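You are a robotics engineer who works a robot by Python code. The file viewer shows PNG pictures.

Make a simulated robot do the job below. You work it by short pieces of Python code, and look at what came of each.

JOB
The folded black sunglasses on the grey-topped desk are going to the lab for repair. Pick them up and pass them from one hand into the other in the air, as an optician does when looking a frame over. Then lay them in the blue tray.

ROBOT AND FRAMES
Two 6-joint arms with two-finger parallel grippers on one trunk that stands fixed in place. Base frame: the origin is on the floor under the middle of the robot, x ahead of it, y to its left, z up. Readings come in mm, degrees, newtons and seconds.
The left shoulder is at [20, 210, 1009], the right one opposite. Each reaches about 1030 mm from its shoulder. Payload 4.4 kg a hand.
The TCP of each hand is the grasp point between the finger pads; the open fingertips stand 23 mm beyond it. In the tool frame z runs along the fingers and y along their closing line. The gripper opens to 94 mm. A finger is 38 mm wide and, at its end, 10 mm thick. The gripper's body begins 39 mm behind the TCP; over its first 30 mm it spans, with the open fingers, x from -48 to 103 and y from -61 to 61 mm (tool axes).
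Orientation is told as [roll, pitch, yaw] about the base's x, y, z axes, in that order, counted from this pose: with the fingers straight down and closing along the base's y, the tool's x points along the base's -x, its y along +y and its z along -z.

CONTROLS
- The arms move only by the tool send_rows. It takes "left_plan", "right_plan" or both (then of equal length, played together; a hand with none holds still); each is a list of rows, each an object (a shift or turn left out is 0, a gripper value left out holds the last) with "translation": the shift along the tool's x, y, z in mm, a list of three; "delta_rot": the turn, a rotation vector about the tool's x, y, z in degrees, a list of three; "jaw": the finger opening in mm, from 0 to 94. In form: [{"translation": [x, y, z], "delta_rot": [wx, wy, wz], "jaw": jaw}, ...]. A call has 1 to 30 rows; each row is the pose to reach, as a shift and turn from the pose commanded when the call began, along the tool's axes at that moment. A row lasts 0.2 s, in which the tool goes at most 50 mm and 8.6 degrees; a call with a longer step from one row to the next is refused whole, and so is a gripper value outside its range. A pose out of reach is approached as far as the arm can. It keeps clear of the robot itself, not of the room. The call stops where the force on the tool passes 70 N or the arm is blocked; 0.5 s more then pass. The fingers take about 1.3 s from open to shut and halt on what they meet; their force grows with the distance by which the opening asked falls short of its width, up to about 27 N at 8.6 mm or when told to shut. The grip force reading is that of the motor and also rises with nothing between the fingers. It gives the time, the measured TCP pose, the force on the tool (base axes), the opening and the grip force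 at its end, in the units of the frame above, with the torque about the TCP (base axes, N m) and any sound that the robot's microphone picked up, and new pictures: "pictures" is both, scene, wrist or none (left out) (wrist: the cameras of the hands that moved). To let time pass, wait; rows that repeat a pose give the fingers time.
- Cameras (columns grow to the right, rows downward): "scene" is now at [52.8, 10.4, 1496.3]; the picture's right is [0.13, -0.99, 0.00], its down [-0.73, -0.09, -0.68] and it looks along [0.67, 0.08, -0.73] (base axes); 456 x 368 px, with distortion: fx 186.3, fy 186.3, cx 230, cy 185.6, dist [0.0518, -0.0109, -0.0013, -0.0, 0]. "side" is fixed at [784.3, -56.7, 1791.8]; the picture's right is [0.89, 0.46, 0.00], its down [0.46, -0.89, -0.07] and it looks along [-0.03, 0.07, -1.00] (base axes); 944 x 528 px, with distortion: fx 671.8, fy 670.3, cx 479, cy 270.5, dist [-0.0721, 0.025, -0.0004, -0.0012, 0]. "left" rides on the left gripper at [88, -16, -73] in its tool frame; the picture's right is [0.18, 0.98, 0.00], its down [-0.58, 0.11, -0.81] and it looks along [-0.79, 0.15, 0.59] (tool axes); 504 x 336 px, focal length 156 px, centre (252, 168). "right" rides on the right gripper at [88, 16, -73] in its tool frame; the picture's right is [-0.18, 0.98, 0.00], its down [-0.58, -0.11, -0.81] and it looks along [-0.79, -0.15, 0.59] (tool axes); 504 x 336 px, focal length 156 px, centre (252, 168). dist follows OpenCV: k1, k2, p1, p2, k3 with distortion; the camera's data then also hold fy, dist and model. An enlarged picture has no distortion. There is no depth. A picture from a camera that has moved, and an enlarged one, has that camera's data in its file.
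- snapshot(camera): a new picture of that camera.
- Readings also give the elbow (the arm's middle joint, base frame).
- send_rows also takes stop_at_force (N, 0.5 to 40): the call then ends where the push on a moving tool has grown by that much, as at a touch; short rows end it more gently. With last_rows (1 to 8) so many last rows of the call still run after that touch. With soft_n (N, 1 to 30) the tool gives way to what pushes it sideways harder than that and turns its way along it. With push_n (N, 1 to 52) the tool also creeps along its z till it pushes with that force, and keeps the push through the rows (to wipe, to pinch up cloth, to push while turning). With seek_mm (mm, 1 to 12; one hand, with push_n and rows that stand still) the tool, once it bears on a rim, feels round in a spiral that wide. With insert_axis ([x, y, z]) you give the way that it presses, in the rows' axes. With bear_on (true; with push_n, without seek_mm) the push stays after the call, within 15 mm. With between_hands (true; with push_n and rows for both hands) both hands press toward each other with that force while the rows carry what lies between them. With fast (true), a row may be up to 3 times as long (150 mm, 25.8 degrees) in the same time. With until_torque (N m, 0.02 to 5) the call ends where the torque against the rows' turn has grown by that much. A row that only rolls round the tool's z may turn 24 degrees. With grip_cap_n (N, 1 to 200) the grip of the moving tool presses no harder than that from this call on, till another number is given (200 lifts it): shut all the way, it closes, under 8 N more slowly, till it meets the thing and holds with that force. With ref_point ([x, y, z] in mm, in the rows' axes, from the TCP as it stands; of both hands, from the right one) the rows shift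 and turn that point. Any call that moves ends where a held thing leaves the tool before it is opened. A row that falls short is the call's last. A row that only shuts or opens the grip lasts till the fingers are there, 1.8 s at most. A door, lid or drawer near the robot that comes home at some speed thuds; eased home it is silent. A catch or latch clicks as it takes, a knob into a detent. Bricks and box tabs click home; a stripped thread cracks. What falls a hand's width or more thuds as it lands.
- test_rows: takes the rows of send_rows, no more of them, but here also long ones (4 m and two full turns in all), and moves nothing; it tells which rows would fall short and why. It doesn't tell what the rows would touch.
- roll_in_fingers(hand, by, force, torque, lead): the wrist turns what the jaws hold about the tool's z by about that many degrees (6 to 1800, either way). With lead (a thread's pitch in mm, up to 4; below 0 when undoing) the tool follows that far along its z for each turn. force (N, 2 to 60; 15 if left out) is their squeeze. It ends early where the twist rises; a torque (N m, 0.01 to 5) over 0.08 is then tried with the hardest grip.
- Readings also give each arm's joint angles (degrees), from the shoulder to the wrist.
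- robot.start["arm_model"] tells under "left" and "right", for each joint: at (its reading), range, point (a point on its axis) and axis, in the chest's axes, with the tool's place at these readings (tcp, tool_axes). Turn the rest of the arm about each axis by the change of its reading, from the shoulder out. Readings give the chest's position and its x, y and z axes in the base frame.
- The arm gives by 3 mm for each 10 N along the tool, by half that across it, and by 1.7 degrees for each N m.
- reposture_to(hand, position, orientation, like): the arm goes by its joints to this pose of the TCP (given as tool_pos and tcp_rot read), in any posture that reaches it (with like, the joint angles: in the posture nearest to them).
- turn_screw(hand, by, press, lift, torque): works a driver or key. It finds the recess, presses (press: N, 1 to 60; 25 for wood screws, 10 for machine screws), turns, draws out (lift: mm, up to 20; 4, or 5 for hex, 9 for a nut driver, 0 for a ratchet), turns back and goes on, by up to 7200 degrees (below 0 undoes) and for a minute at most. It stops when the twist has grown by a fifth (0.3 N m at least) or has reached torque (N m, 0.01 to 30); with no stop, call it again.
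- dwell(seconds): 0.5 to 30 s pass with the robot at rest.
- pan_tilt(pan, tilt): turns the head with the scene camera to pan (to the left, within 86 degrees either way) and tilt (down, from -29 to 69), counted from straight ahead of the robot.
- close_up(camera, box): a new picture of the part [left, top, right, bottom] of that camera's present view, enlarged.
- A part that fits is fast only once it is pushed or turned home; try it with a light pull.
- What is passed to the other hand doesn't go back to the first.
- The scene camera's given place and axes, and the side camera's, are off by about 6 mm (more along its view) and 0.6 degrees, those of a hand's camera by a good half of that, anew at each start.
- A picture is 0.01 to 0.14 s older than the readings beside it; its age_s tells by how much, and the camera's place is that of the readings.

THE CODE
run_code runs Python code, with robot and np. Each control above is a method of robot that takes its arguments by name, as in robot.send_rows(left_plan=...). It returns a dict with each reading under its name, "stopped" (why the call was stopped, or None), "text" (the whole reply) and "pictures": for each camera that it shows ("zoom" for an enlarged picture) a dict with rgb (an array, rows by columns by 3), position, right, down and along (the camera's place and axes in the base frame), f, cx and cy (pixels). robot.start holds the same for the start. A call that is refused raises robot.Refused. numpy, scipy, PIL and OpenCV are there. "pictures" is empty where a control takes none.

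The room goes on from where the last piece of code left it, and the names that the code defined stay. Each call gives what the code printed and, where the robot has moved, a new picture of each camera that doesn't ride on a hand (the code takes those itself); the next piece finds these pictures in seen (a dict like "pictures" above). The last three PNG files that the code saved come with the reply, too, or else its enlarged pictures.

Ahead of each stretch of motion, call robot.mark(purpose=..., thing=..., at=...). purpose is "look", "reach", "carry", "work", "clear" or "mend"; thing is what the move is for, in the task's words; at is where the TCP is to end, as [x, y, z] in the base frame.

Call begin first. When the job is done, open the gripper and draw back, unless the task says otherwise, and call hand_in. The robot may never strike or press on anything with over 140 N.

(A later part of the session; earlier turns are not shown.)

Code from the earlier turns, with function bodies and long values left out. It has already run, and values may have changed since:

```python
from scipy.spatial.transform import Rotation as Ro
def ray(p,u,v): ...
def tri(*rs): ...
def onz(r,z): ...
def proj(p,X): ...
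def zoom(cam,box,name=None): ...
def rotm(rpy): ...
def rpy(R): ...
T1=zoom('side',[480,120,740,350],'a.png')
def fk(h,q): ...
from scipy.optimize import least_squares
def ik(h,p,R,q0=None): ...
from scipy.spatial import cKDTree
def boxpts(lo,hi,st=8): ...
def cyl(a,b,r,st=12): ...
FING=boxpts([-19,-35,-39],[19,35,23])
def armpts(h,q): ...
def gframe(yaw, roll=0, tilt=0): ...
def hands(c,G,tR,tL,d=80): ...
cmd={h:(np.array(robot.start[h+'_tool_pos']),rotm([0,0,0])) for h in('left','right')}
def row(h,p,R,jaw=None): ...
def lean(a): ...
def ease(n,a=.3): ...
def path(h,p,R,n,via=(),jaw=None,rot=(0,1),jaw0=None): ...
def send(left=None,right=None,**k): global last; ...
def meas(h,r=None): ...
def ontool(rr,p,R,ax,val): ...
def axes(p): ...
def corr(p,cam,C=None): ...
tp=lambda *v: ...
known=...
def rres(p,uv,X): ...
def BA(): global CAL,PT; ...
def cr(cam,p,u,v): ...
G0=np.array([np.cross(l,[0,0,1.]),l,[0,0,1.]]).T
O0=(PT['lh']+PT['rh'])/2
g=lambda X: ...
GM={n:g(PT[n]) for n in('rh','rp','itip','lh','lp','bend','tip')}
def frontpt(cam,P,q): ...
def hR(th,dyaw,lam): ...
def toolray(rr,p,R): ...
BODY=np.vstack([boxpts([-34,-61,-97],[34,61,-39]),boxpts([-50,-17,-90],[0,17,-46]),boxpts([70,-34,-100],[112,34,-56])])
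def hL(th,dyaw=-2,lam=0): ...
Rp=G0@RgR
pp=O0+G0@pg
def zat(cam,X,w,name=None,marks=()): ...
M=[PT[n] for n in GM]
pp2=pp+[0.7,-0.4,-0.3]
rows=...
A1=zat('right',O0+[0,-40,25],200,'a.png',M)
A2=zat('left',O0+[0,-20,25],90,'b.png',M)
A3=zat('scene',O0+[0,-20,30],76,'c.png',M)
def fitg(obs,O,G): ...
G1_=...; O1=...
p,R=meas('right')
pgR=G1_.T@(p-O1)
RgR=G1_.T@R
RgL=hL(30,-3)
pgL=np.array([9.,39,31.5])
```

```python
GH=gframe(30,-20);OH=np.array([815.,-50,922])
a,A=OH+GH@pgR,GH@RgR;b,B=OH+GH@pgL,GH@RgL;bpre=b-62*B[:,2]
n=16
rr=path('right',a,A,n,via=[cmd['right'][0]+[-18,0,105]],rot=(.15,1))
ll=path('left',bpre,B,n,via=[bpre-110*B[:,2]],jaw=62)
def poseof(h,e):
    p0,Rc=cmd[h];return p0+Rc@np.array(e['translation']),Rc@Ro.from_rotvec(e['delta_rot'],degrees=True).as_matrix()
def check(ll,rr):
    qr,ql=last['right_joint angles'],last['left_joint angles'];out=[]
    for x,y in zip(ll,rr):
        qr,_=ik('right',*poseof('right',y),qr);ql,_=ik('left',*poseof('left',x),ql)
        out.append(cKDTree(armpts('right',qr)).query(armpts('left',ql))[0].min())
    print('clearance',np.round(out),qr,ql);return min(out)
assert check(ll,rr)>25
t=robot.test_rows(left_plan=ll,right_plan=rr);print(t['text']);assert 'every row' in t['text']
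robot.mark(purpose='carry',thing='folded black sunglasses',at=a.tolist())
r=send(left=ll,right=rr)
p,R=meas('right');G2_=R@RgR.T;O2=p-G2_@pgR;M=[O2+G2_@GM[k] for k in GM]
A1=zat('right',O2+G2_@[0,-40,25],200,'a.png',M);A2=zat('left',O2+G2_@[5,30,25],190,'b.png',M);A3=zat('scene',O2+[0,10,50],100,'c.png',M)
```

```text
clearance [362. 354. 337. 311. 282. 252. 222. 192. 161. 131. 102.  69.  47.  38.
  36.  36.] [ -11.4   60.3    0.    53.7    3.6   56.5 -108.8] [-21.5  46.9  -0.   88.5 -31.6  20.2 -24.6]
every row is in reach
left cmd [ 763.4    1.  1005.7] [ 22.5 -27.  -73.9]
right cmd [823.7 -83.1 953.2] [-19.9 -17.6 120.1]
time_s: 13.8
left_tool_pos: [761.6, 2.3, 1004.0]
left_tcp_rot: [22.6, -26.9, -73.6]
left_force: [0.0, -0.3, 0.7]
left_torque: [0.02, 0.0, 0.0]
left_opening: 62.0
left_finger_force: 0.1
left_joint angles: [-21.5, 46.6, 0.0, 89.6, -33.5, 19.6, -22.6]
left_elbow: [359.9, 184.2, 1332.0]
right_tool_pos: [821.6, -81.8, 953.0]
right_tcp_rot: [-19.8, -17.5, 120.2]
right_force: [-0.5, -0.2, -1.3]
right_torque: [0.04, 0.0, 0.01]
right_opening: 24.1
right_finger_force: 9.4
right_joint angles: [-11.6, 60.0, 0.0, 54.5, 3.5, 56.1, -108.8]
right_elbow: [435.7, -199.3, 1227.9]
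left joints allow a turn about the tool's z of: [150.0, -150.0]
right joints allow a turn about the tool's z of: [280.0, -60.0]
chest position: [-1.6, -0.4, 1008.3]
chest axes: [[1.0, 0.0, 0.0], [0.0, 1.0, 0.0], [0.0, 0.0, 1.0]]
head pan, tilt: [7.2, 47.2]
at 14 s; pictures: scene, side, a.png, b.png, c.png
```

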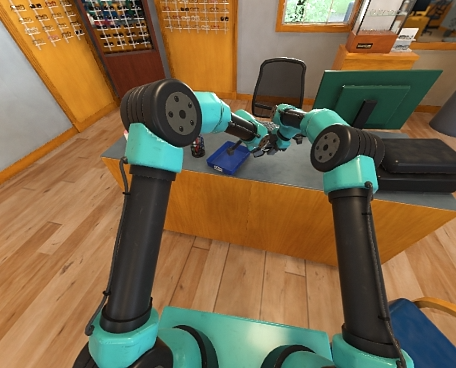

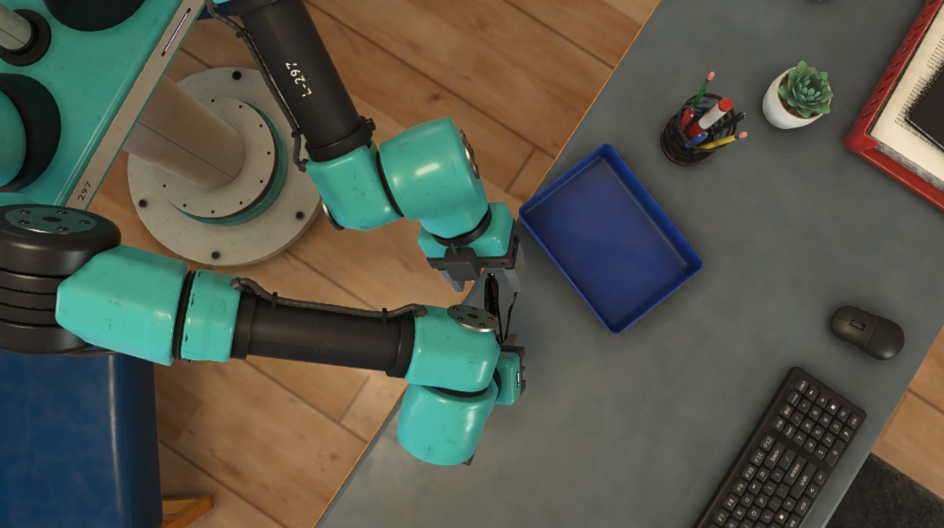

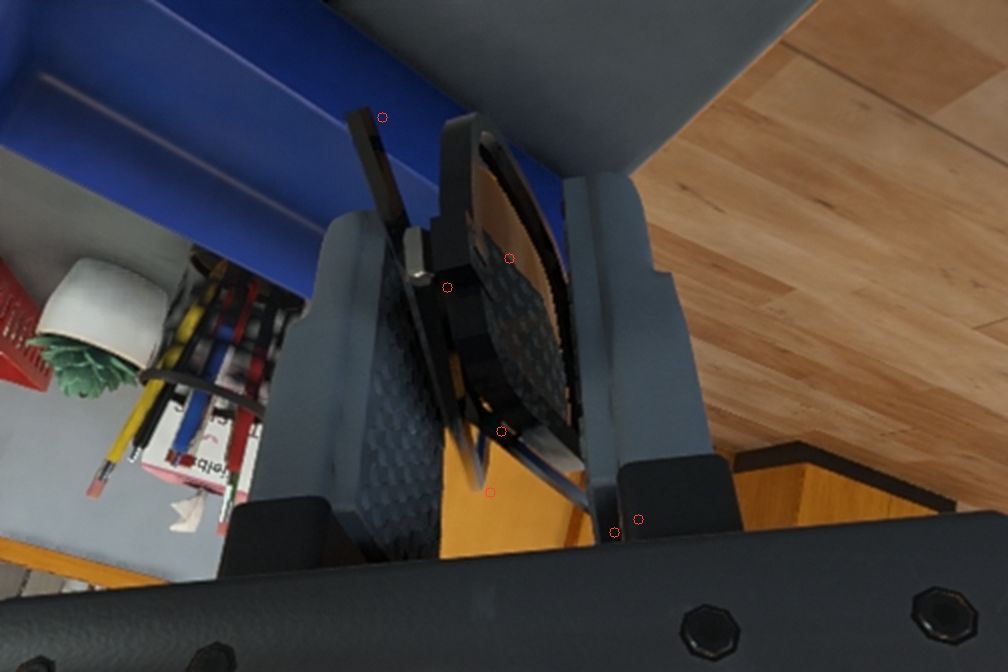

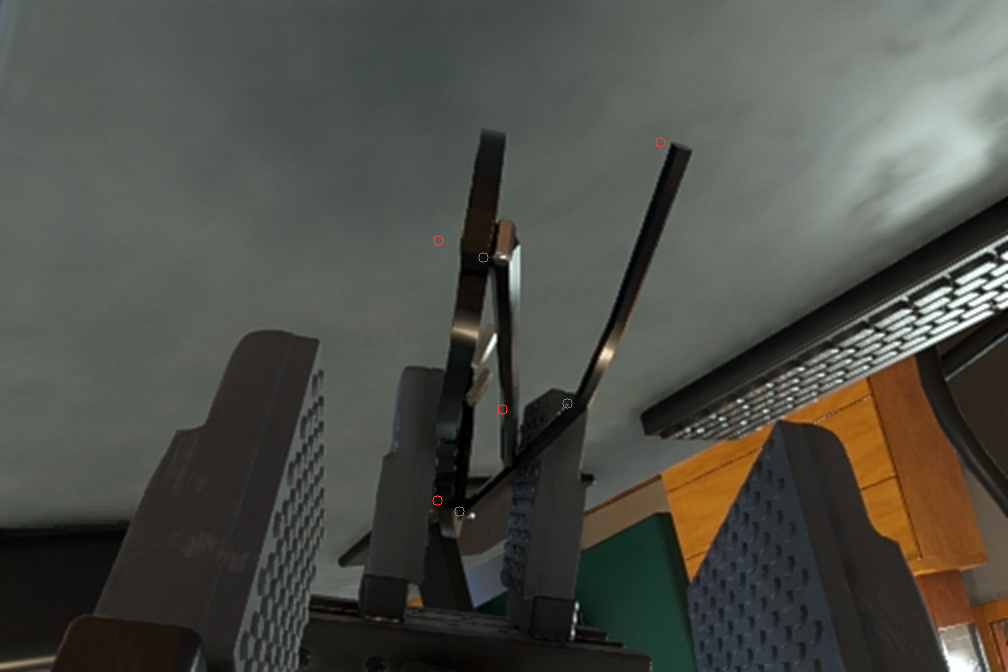

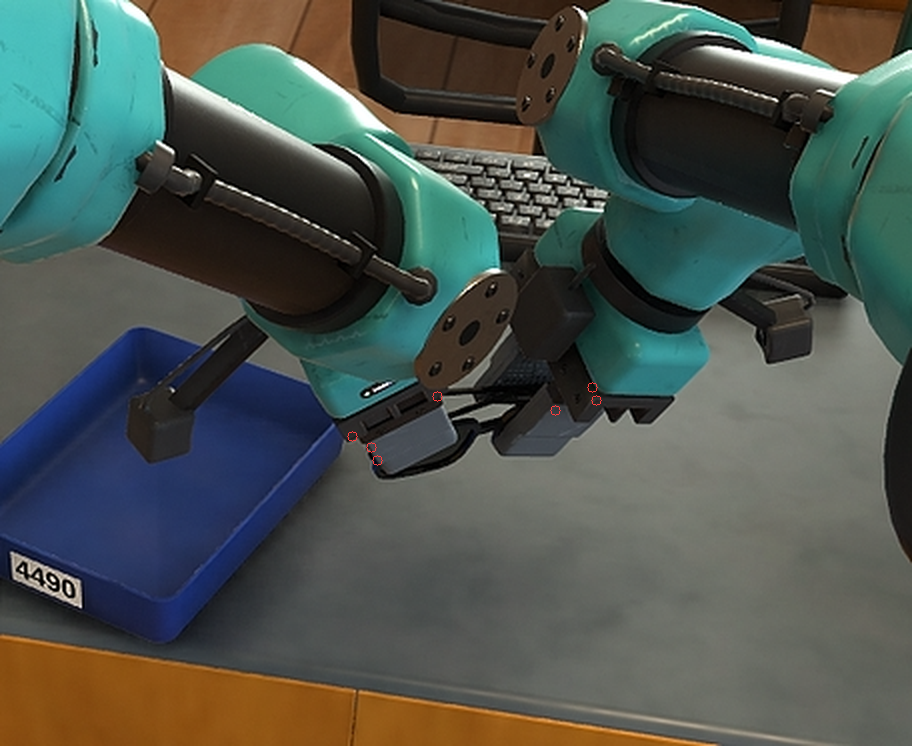

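```python
s=robot.snapshot(camera='left');print([k for k in s])
def toolfromcam(h,P):
    P0=robot.start['pictures'][h];p0,R0_=meas(h,robot.start)
    Rc=R0_.T@axes(P0);tc=R0_.T@(P0['position']-p0)
    R=Ro.from_matrix(axes(P)@Rc.T).as_matrix();return P['position']-R@tc,R
for h,P in(('right',A1),('left',A2)):
    p,R=toolfromcam(h,P);print(h,p,rpy(R),'cmd',cmd[h][0],rpy(cmd[h][1]))
pl,Rl=toolfromcam('left',A2);p,R=toolfromcam('right',A1)
G2_=R@RgR.T;O2=p-G2_@pgR;M=[O2+G2_@GM[k] for k in GM]
print({k:proj(corr(A2,'left'),m) for k,m in zip(GM,M)})
print('own pads',[proj(corr(A2,'left'),pl+Rl@[19,y,23]) for y in(-31,31)],[ontool(cr('left',A2,*q),pl,Rl,0,19) for q in[(320,339),(776,421)]])
print('right pads',[proj(corr(A2,'left'),p+R@[-19,y,23]) for y in(-12,12)])
A4=zat('side',O2+G2_@[5,30,25],200,'a.png',M+[pl+Rl@[-19,y,23] for y in(-31,31)])
```

```text
['stopped', 'text', 'taken', 'pictures']
right [825.5 -81.  954.7] [-19.9 -17.5 120.3] cmd [823.7 -83.1 953.2] [-19.9 -17.6 120.1]
left [ 763.     1.5 1005.8] [ 22.5 -27.  -73.6] cmd [ 763.4    1.  1005.7] [ 22.5 -27.  -73.9]
{'rh': array([471.8, 515. ]), 'rp': array([449.9, 503.6]), 'itip': array([514.9, 413.5]), 'lh': array([509.6, 268.8]), 'lp': array([465., 252.]), 'bend': array([584.7, 410.1]), 'tip': array([681.8, 153.3])}
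own pads [array([326.3, 360.8]), array([773.3, 434.7])] [array([ 19. , -32.5,  27.5]), array([19. , 32. , 26.3])]
right pads [array([555.9, 393.3]), array([457.9, 376.4])]
at 14 s; pictures: a.png
```

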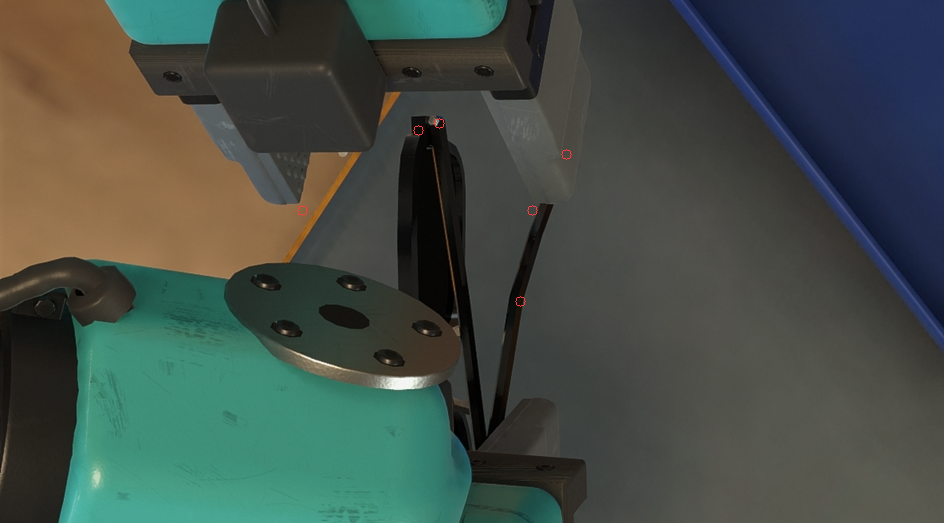

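```python
known+= [('left',A2,(320,339),pl+Rl@[19,-31,23]),('left',A2,(776,421),pl+Rl@[19,31,23]),('left',A2,(687,585),pl+Rl@[-19,31,23])]*2
CALold=dict(CAL);PTold=dict(PT);BA()
O3,G3_=fitg([('left',A2,'lh',(503,258)),('left',A2,'rh',(471,516)),('left',A2,'tip',(681,149)),('left',A2,'bend',(581,406)),
('right',A1,'rh',(420,277)),('right',A1,'itip',(358,111)),('side',A4,'lh',(433,121)),('side',A4,'bend',(516,297))],O2,G2_)
print('left now in glasses frame',G3_.T@(pl-O3),rpy(G3_.T@Rl));print('right in glasses frame',G3_.T@(p-O3),rpy(G3_.T@R))
front=np.array([[-9.6,10,25],[-9.6,12,38],[-8.8,35,41],[-6.6,58,38],[-8.9,33,1],[-8,46,2],[-6.8,65,30]])
temple=np.array([[20,8,30],[22,17,30],[25.6,36.5,18],[27,47,11],[28.5,58.6,3]])
for dy in(-3,-5):
    RgL=hL(30,dy);pgL=np.array([9.,39.5,31.]);print(dy,((front-pgL)@RgL).round(1).tolist(),((temple-pgL)@RgL).round(1).tolist())
```

```text
side [0.57, 1.97, 0.86, 0.28, 0.01, -0.49]
scene [-1.33, 1.84, -2.02, 0.38, -0.87, 0.38]
left [-0.04, 4.32, 1.82, -0.04, -0.11, -0.34]
right [-0.24, -2.49, -1.68, -0.16, 0.13, 0.27]
known [('left', 0.6), ('left', 0.2), ('left', 1.4), ('right', 0.8), ('right', 0.9), ('right', 1.3), ('side', 1.1), ('side', 1.3), ('scene', 0.8), ('scene', 1.1), ('side', 1.7), ('scene', 1.4), ('left', 0.6), ('left', 0.7), ('left', 1.3), ('left', 0.6), ('left', 0.7), ('left', 1.3)]
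rh0 [ 851.5 -196.6  832.9] [0.2, 0.5, 0.4]
rp0 [ 845.1 -195.6  829.8] [0.4, 0.8, 0.1, 0.6]
lp0 [834.3 -65.1 830.9] [0.2, 0.4, 0.3]
lh0 [841.  -63.7 832.9] [0.6, 0.8, 0.3]
bend0 [ 865.1 -110.6  830.9] [1.0, 0.6, 0.4]
tip0 [867.8 -69.4 802.9] [0.1, 0.1]
rh [ 906.1 -197.9  831.6] [0.1, 0.1, 0.0]
rp [ 899.1 -196.6  829.1] [0.2, 0.5, 0.6]
itip [ 916.2 -192.3  800.1] [0.2, 0.2]
lh [916.3 -64.6 833.3] [0.5, 0.1, 0.6]
lp [909.5 -65.2 831. ] [0.5, 0.7, 0.8]
bend [ 932.4 -114.6  831.3] [1.2, 0.6, 0.7]
tip [941.9 -75.1 803.3] [0.3, 0.3]
t_nr [762.  110.1 842.4] [0.7, 0.7]
t_nl [828.7 255.9 844. ] [1.0, 2.1, 2.6]
t_fl [1032.1  163.8  840. ] [2.9, 2.9]
t_floor [1016.4  160.4  810.4] [0.6, 0.6, 0.6]
delta [-0.9 -0.4  0.8  0.6 -0.3 -0.2] res [0.5 2.3 0.7 0.3 1.6 1.4 0.8 1.4]
left now in glasses frame [ 8.8 70.5 83. ] [ -0.3 -30.5 -92.6]
right in glasses frame [  3.2 -32.7  31.6] [  1.2 -15.9  84.1]
-3 [[-23.4, -17.0, 20.4], [-28.1, -17.1, 8.2], [-9.7, -17.5, -5.9], [11.8, -16.5, -14.9], [8.6, -17.5, 29.7], [19.4, -17.3, 22.3], [21.8, -17.1, -11.5]] [[-26.2, 12.6, 16.3], [-18.4, 14.2, 11.8], [4.7, 16.7, 12.3], [17.3, 17.6, 13.1], [31.4, 18.5, 14.2]]
-5 [[-23.9, -16.0, 20.7], [-28.6, -16.1, 8.4], [-10.2, -17.3, -5.6], [11.3, -17.2, -14.6], [8.0, -17.3, 30.0], [18.8, -17.5, 22.6], [21.3, -18.0, -11.1]] [[-25.8, 13.7, 16.1], [-17.9, 14.9, 11.5], [5.2, 16.8, 12.0], [17.8, 17.3, 12.8], [31.9, 17.8, 13.9]]
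at 14 s; pictures: none, as the robot has not moved
```

```python
RgL=hL(30,-4);pgL=np.array([9.,39.5,31.])
b,B=O3+G3_@pgL+(cmd['left'][0]-pl),G3_@RgL
ll=path('left',b,B,7,jaw=54);print(robot.test_rows(left_plan=ll)['text'])
assert check(ll,[row('right',p,R)]*7)>12
robot.mark(purpose='reach',thing='folded black sunglasses',at=b.tolist())
r=send(left=ll)
M=[O3+G3_@GM[k] for k in GM]
A2=zat('left',O3+G3_@[9,45,25],230,'a.png',M);A3=zat('scene',O3+[0,10,40],80,'b.png',M);A4=zat('side',O3+G3_@[5,10,25],200,'c.png',M)
pl,Rl=toolfromcam('left',A2);print('left in glasses frame',G3_.T@(pl-O3),rpy(G3_.T@Rl))
```

```text
every row is in reach
clearance [35. 35. 36. 34. 25. 19. 17.] [ -11.6   60.7    0.    52.8    3.5   57.1 -108.8] [-20.6  54.    0.   81.8 -31.4  20.1 -26.5]
left cmd [794.5 -16.2 956.7] [ 22.6 -26.1 -74.6]
time_s: 15.5
left_tool_pos: [794.5, -17.0, 953.7]
left_tcp_rot: [22.6, -26.3, -74.8]
left_force: [-1.3, -0.4, 0.7]
left_torque: [0.04, -0.02, 0.02]
left_opening: 54.0
left_finger_force: 0.0
left_joint angles: [-20.6, 53.9, 0.0, 82.8, -32.1, 19.3, -25.8]
left_elbow: [395.4, 159.7, 1285.7]
right_tool_pos: [821.7, -82.0, 952.9]
right_tcp_rot: [-19.8, -17.5, 120.2]
right_force: [0.7, -0.2, -0.5]
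right_torque: [-0.01, -0.03, 0.0]
right_opening: 24.1
right_finger_force: 9.7
right_joint angles: [-11.6, 60.0, 0.0, 54.5, 3.4, 56.1, -108.8]
right_elbow: [435.7, -199.3, 1227.9]
left joints allow a turn about the tool's z of: [150.0, -200.0]
chest position: [-1.6, -0.4, 1008.3]
chest axes: [[1.0, 0.0, 0.0], [0.0, 1.0, 0.0], [0.0, 0.0, 1.0]]
head pan, tilt: [7.2, 47.2]
left in glasses frame [ 7.  39.6 31.6] [ -0.3 -30.4 -93.8]
at 15 s; pictures: scene, side, a.png, b.png, c.png
```

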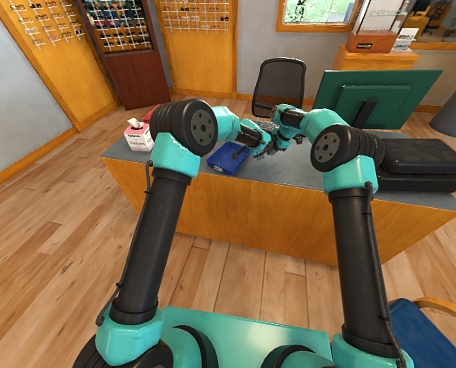

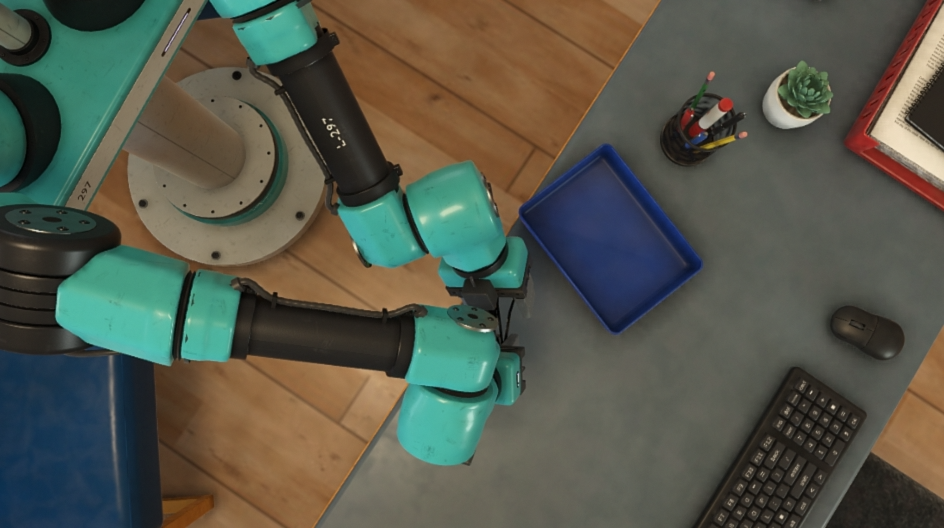

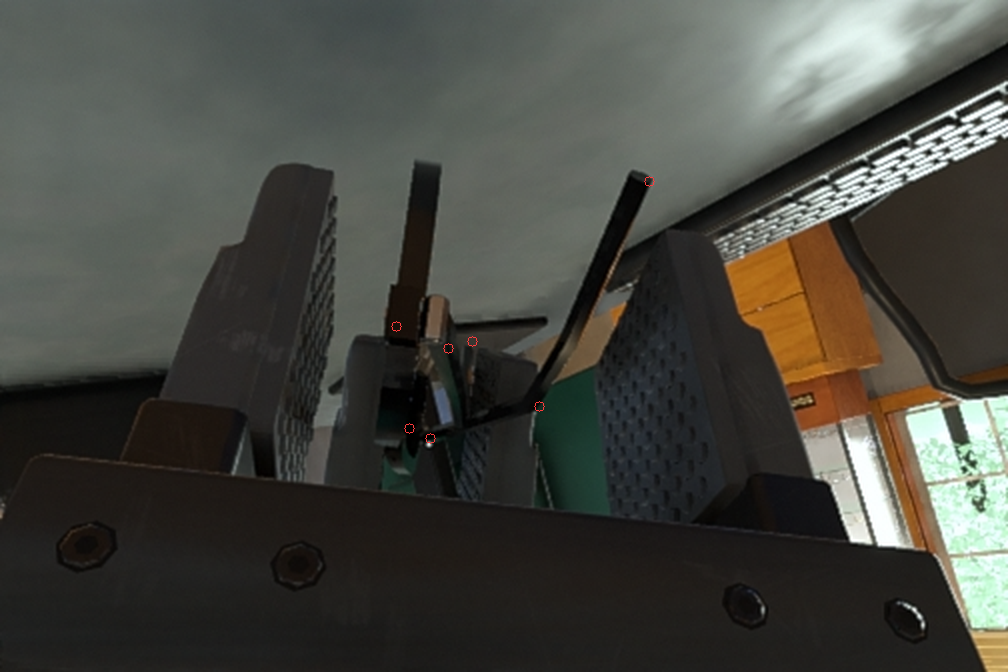

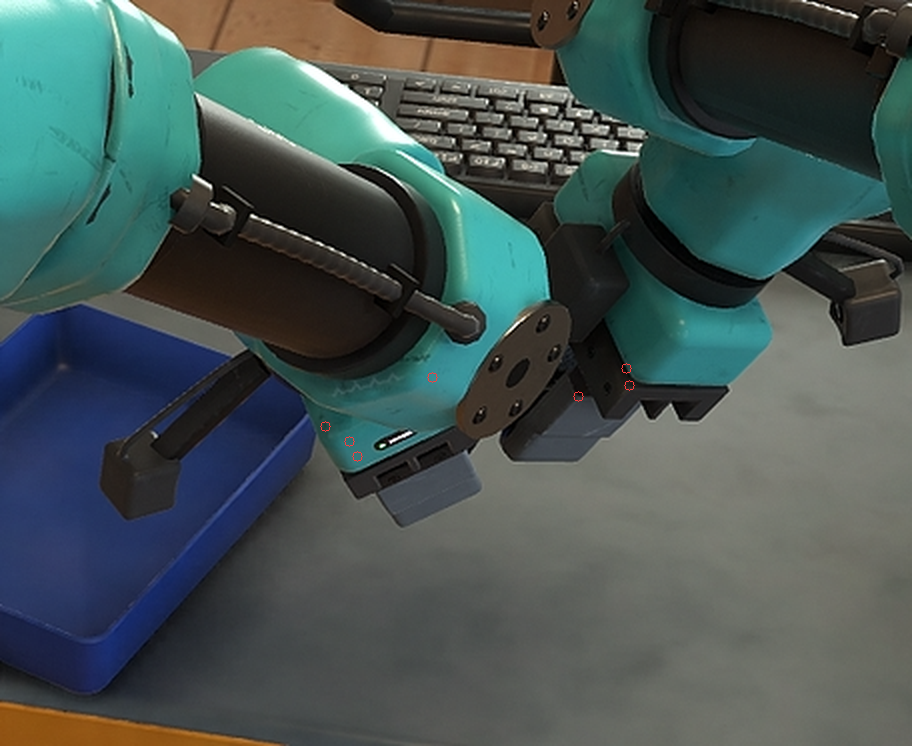

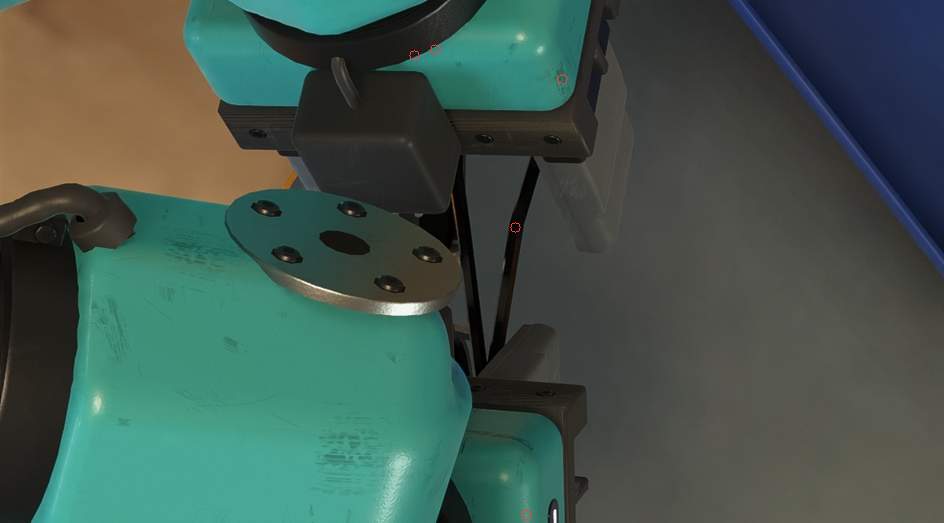

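```python
tl=lambda v:(np.array(v)-pgL)@RgL
for n_,q,v in[('lh',(436,346),GM['lh']),('tip',(640,177),GM['tip']),('bend',(532,402),GM['bend']),('end piece front',(389,310),[-6.8,66,30]),('rim low outer front',(414,163),[-7.3,55,6]),('inner rim front',(381,405),[-9.6,10,30])]:
    e=tl(v);print(n_,'expected',e,'seen',ontool(cr('left',A2,*q),pl,Rl,0,e[0]))
print('pads',[ontool(cr('left',A2,*q),pl,Rl,0,x) for q,x in[((334,171),19),((666,230),19),((597,375),-19)]])
```

```text
lh expected [ 22.1 -10.9 -15. ] seen [ 22.1 -10.4 -14.2]
tip expected [31.3 16.  14.3] seen [31.3 17.2 15.8]
bend expected [-17.8  12.4  10.1] seen [-17.8  13.2  12. ]
end piece front expected [ 22.4 -17.6 -11.8] seen [ 22.4 -16.7  -9.4]
rim low outer front expected [ 24.9 -17.3  14.5] seen [ 24.9 -15.5  19.8]
inner rim front expected [-26.1 -16.5  16.2] seen [-26.1 -16.3  13.3]
pads [array([ 19. , -27.7,  23.2]), array([19. , 27.5, 22.1]), array([-19. ,  28.2,  22.5])]
at 15 s; pictures: none, as the robot has not moved
```

```python
r=send(left=[{'translation':[0,.5,0],'jaw':44},{'translation':[0,.9,0],'jaw':34},{'translation':[0,.9,0],'jaw':0}],grip_cap_n=13)
A2=zat('left',O3+G3_@[9,45,25],230,'a.png');A1=zat('right',O3+G3_@[0,-40,25],200,'b.png');A4=zat('side',O3+G3_@[5,10,25],200,'c.png')
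```

```text
left cmd [795.2 -15.9 957. ] [ 22.6 -26.1 -74.6]
time_s: 17.0
left_tool_pos: [794.2, -15.1, 954.4]
left_tcp_rot: [22.9, -26.2, -74.9]
left_force: [-0.2, 0.4, -0.3]
left_torque: [0.01, -0.11, 0.02]
left_opening: 36.1
left_finger_force: 12.4
left_joint angles: [-20.6, 53.8, 0.0, 82.9, -32.7, 19.2, -25.4]
left_elbow: [397.5, 161.9, 1287.0]
right_tool_pos: [821.7, -82.1, 952.9]
right_tcp_rot: [-19.6, -17.5, 120.0]
right_force: [1.1, -0.5, -0.1]
right_torque: [-0.05, 0.08, -0.03]
right_opening: 23.7
right_finger_force: 9.0
right_joint angles: [-11.6, 60.0, 0.0, 54.4, 3.4, 56.3, -108.6]
right_elbow: [436.8, -198.8, 1223.1]
left joints allow a turn about the tool's z of: [150.0, -200.0]
chest position: [-1.6, -0.4, 1008.3]
chest axes: [[1.0, 0.0, 0.0], [0.0, 1.0, 0.0], [0.0, 0.0, 1.0]]
head pan, tilt: [7.2, 47.2]
at 17 s; pictures: scene, side, a.png, b.png, c.png
```

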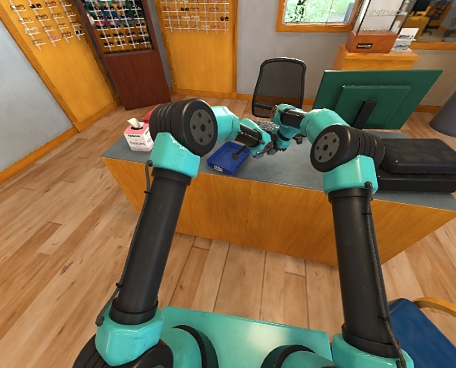

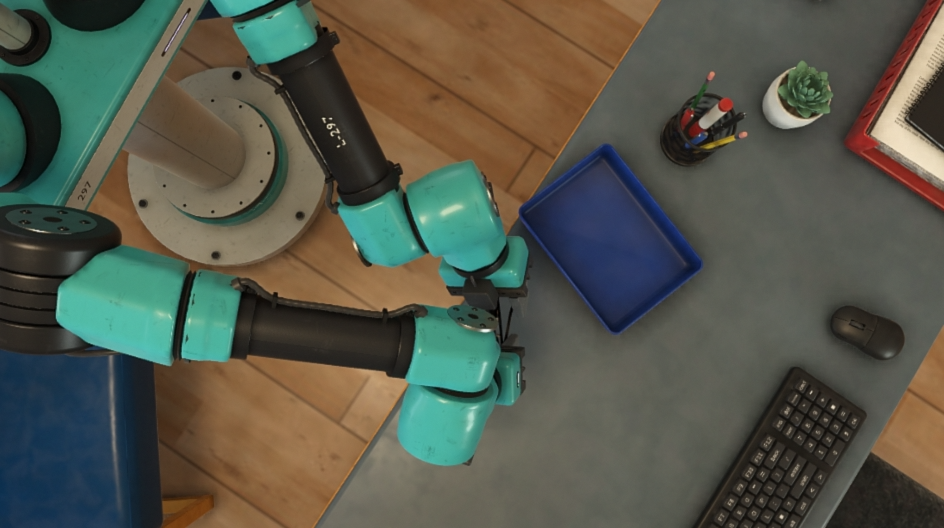

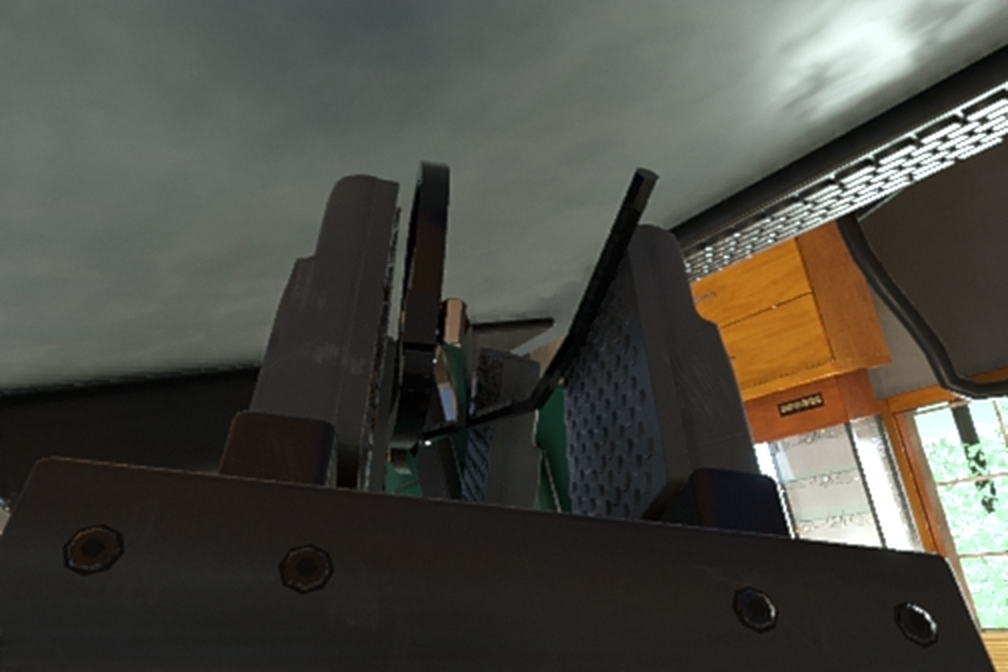

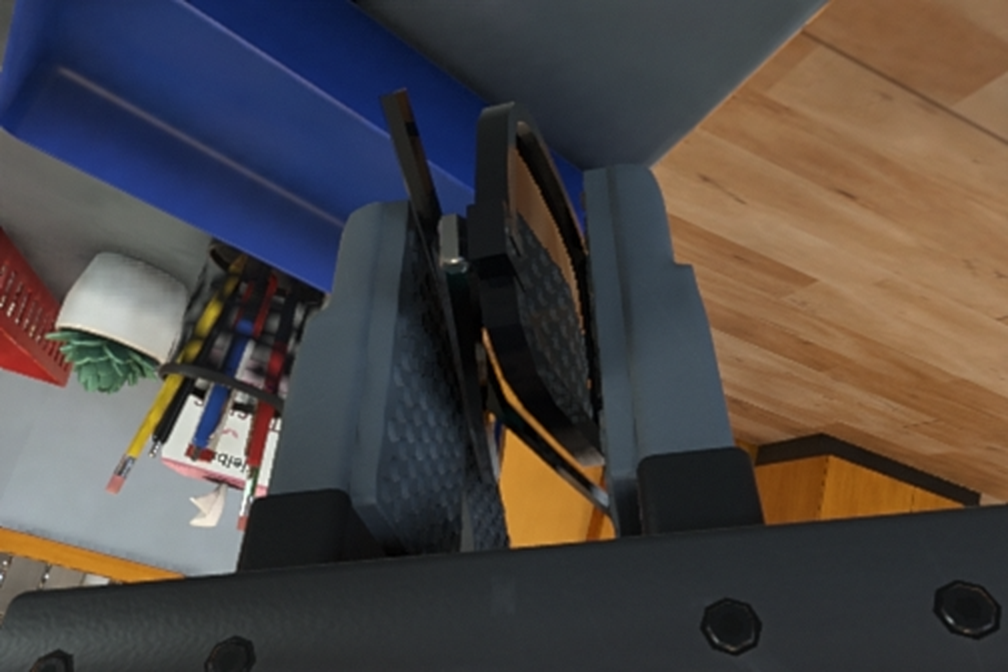

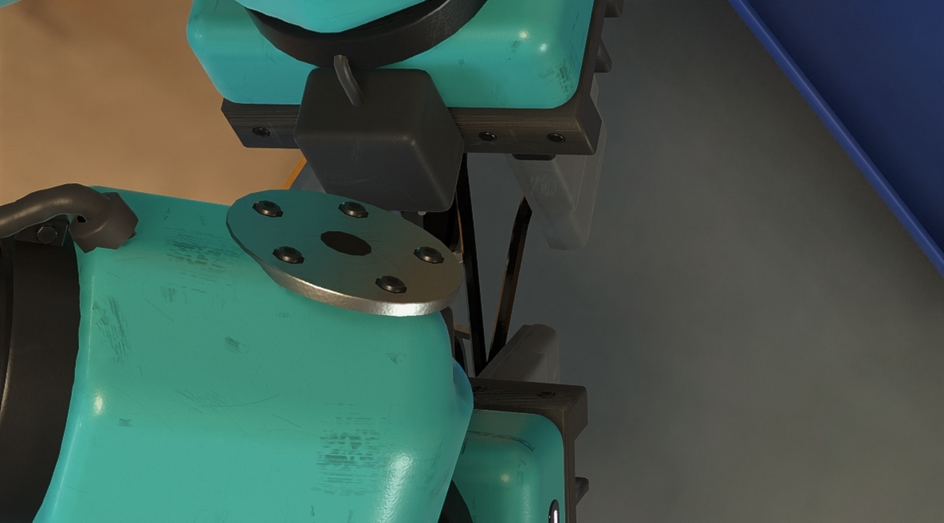

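```python
p0,Rc=cmd['right'];away=p0+[-5,-135,85]
rr=[{'jaw':58}]+path('right',away,Rc,8,via=[p0-55*Rc[:,2]-18*G3_[:,1]],jaw=70)
rr[0].update(translation=[0,0,0],delta_rot=[0,0,0])
assert check([row('left',*cmd['left'])]*len(rr),rr)>12
t=robot.test_rows(right_plan=rr);print(t['text']);assert 'every row' in t['text']
robot.mark(purpose='clear',thing='folded black sunglasses',at=away.tolist())
r=send(right=rr)
A2=zat('left',O3+G3_@[9,45,25],230,'a.png',M);A1=zat('right',O3+G3_@[0,-20,25],130,'b.png',M);A4=zat('side',O3+G3_@[5,-10,25],200,'c.png',M)
```

```text
clearance [ 18.  19.  33.  60.  87. 115. 142. 156. 159.] [  -4.3   53.5    0.    48.2    4.4   69.3 -115.4] [-20.6  54.1  -0.   81.6 -31.2  20.3 -26.8]
every row is in reach
right cmd [ 818.7 -218.1 1038.2] [-19.9 -17.6 120.1]
time_s: 19.6
left_tool_pos: [794.2, -15.2, 954.3]
left_tcp_rot: [22.7, -26.3, -74.9]
left_force: [0.6, -0.8, 0.5]
left_torque: [0.01, 0.0, -0.01]
left_opening: 35.9
left_finger_force: 12.1
left_joint angles: [-20.6, 53.8, 0.0, 82.7, -32.2, 19.3, -25.8]
left_elbow: [396.2, 160.4, 1283.9]
right_tool_pos: [819.1, -216.7, 1039.0]
right_tcp_rot: [-19.7, -17.5, 120.1]
right_force: [-0.7, 0.7, -0.3]
right_torque: [0.0, 0.0, 0.02]
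right_opening: 70.0
right_finger_force: 0.1
right_joint angles: [-4.4, 53.3, 0.0, 48.7, 4.3, 69.1, -115.3]
right_elbow: [418.5, -266.5, 1250.6]
right joints allow a turn about the tool's z of: [280.0, -50.0]
chest position: [-1.6, -0.4, 1008.3]
chest axes: [[1.0, 0.0, 0.0], [0.0, 1.0, 0.0], [0.0, 0.0, 1.0]]
head pan, tilt: [7.2, 47.2]
at 20 s; pictures: scene, side, a.png, b.png, c.png
```

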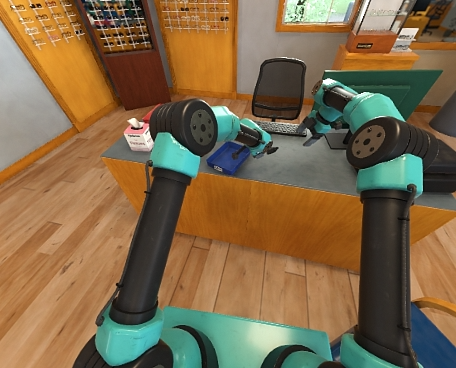

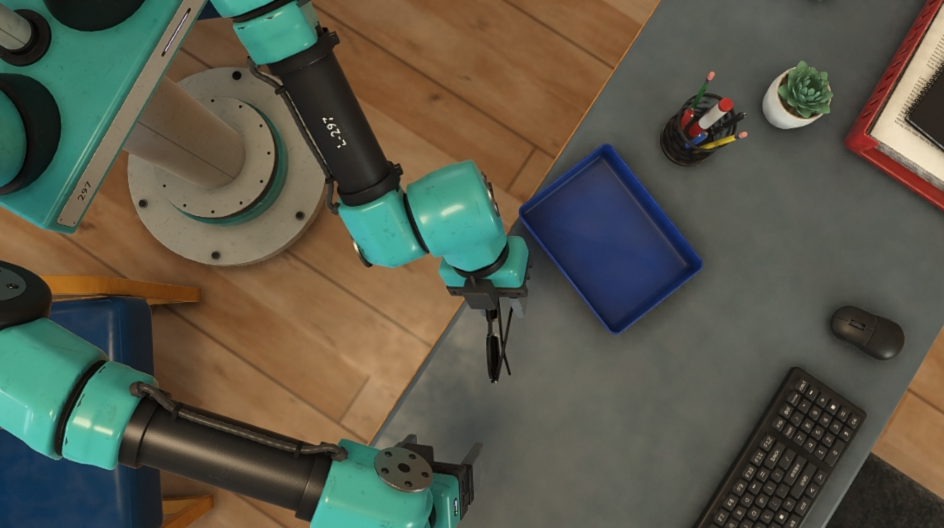

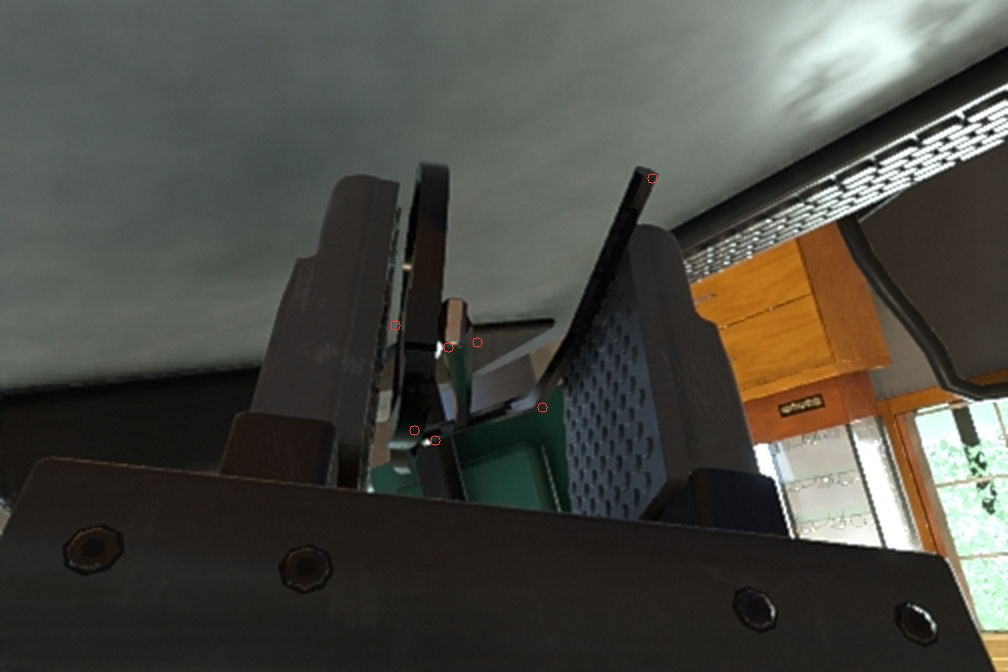

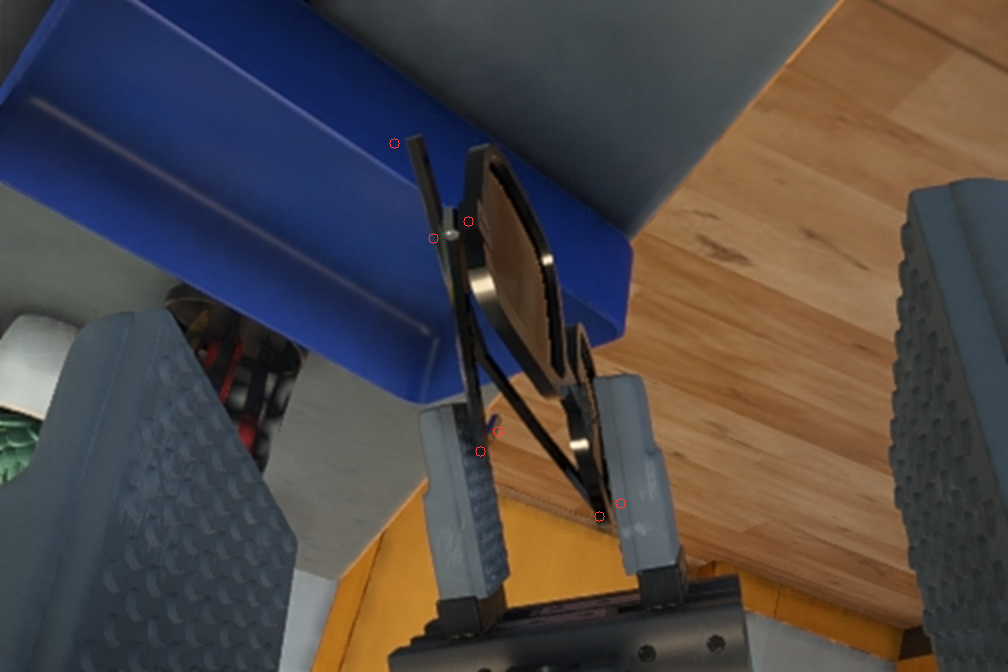

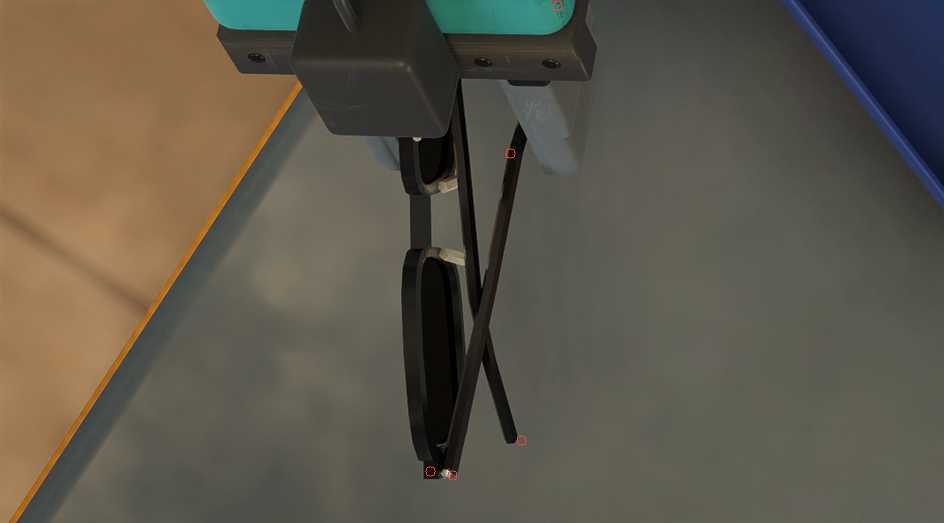

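```python
O4,G4_=fitg([('left',A2,'lh',(446,349)),('left',A2,'rh',(428,442)),('left',A2,'tip',(647,173)),('left',A2,'bend',(535,402)),
('right',A1,'rh',(451,235)),('right',A1,'itip',(414,139)),('side',A4,'rh',(445,473)),('side',A4,'itip',(512,440))],O3,G3_)
pl,Rl=meas('left');print('left in glasses frame',G4_.T@(pl-O4),rpy(G4_.T@Rl))
RgL2=G4_.T@Rl
assert Ro.from_matrix(RgL2@RgL.T).magnitude()<np.radians(4)
rim=np.array([onz(cr('side',T1,*q),842) for q in[(264,210),(460,57),(679,328),(481,486)]]);TC=rim.mean(0)
ax=(rim[0]+rim[1]-rim[2]-rim[3]);yawT=np.degrees(np.arctan2(ax[1],ax[0]))-90;print(TC,yawT)
GT=gframe(yawT);OT=np.array([TC[0],TC[1],803.])+GT@[-8,0,0]
pT,RT=OT+GT@pgL,GT@RgL2;print(pT,rpy(RT))
ll=path('left',pT+[0,0,14],RT,15,via=[pT+[-12,-25,135],pT+[0,0,125]],rot=(0,.75))
wall=np.vstack([np.linspace(rim[i],rim[(i+1)%4],60)-[0,0,dz] for i in range(4) for dz in(0,15,30)])
GP=boxpts([-10,-68,0],[29,68,42],6);cl=[]
for e in ll:
    p_,R_=poseof('left',e);Gg=R_@RgL2.T
    cl.append(cKDTree(wall).query(np.vstack([BODY@R_.T+p_,FING@R_.T+p_,(GP-pgL)@Gg.T+p_]))[0].min())
print('tray clearance',np.round(cl));assert min(cl)>10
check(ll,[row('right',*cmd['right'])]*len(ll))
t=robot.test_rows(left_plan=ll);print(t['text']);assert 'every row' in t['text']
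robot.mark(purpose='carry',thing='folded black sunglasses',at=pT.tolist())
r=send(left=ll)
pl,Rl=meas('left')
A2=zat('left',pl,300,'a.png');A1=zat('right',OT+[0,0,30],90,'b.png');A4=zat('side',OT+[0,0,30],380,'c.png',list(rim))
```

```text
delta [-2.1 -0.7 -0.7  0.   1.6 -1.1] res [0.2 0.9 0.4 0.6 0.9 0.9 0.6 0.9]
left in glasses frame [ 9.3 39.6 28.7] [  2.  -30.2 -94.1]
[896.2 137.6 842. ] 65.69803314418795
[860.6 154.7 834. ] [  2.  -30.2 -28.4]
tray clearance [110. 107. 101.  94.  89.  85.  82.  78.  71.  60.  47.  43.  32.  26.
  25.]
clearance [159. 161. 166. 171. 180. 192. 208. 227. 245. 257. 264. 269. 273. 275.
 275.] [  -4.3   53.5   -0.    48.2    4.4   69.3 -115.4] [ -6.   62.7  -0.   68.1 -21.5  23.9  -9. ]
every row is in reach
left cmd [860.6 154.7 848. ] [  2.  -30.2 -28.4]
time_s: 23.0
left_tool_pos: [859.5, 154.9, 846.5]
left_tcp_rot: [2.3, -30.2, -28.6]
left_force: [0.2, 0.4, -0.6]
left_torque: [0.06, 0.0, 0.03]
left_opening: 35.9
left_finger_force: 11.0
left_joint angles: [-6.0, 62.5, 0.0, 69.2, -22.6, 23.0, -8.1]
left_elbow: [452.8, 230.7, 1190.2]
right_tool_pos: [819.2, -216.6, 1038.5]
right_tcp_rot: [-19.6, -17.6, 120.0]
right_force: [-0.7, 0.0, 0.1]
right_torque: [-0.01, 0.01, 0.01]
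right_opening: 70.0
right_finger_force: 0.1
right_joint angles: [-4.4, 53.3, 0.0, 48.7, 4.2, 69.1, -115.3]
right_elbow: [418.5, -266.5, 1250.6]
left joints allow a turn about the tool's z of: [160.0, -180.0]
chest position: [-1.6, -0.4, 1008.3]
chest axes: [[1.0, 0.0, 0.0], [0.0, 1.0, 0.0], [0.0, 0.0, 1.0]]
head pan, tilt: [7.2, 47.2]
at 23 s; pictures: scene, side, a.png, b.png, c.png
```

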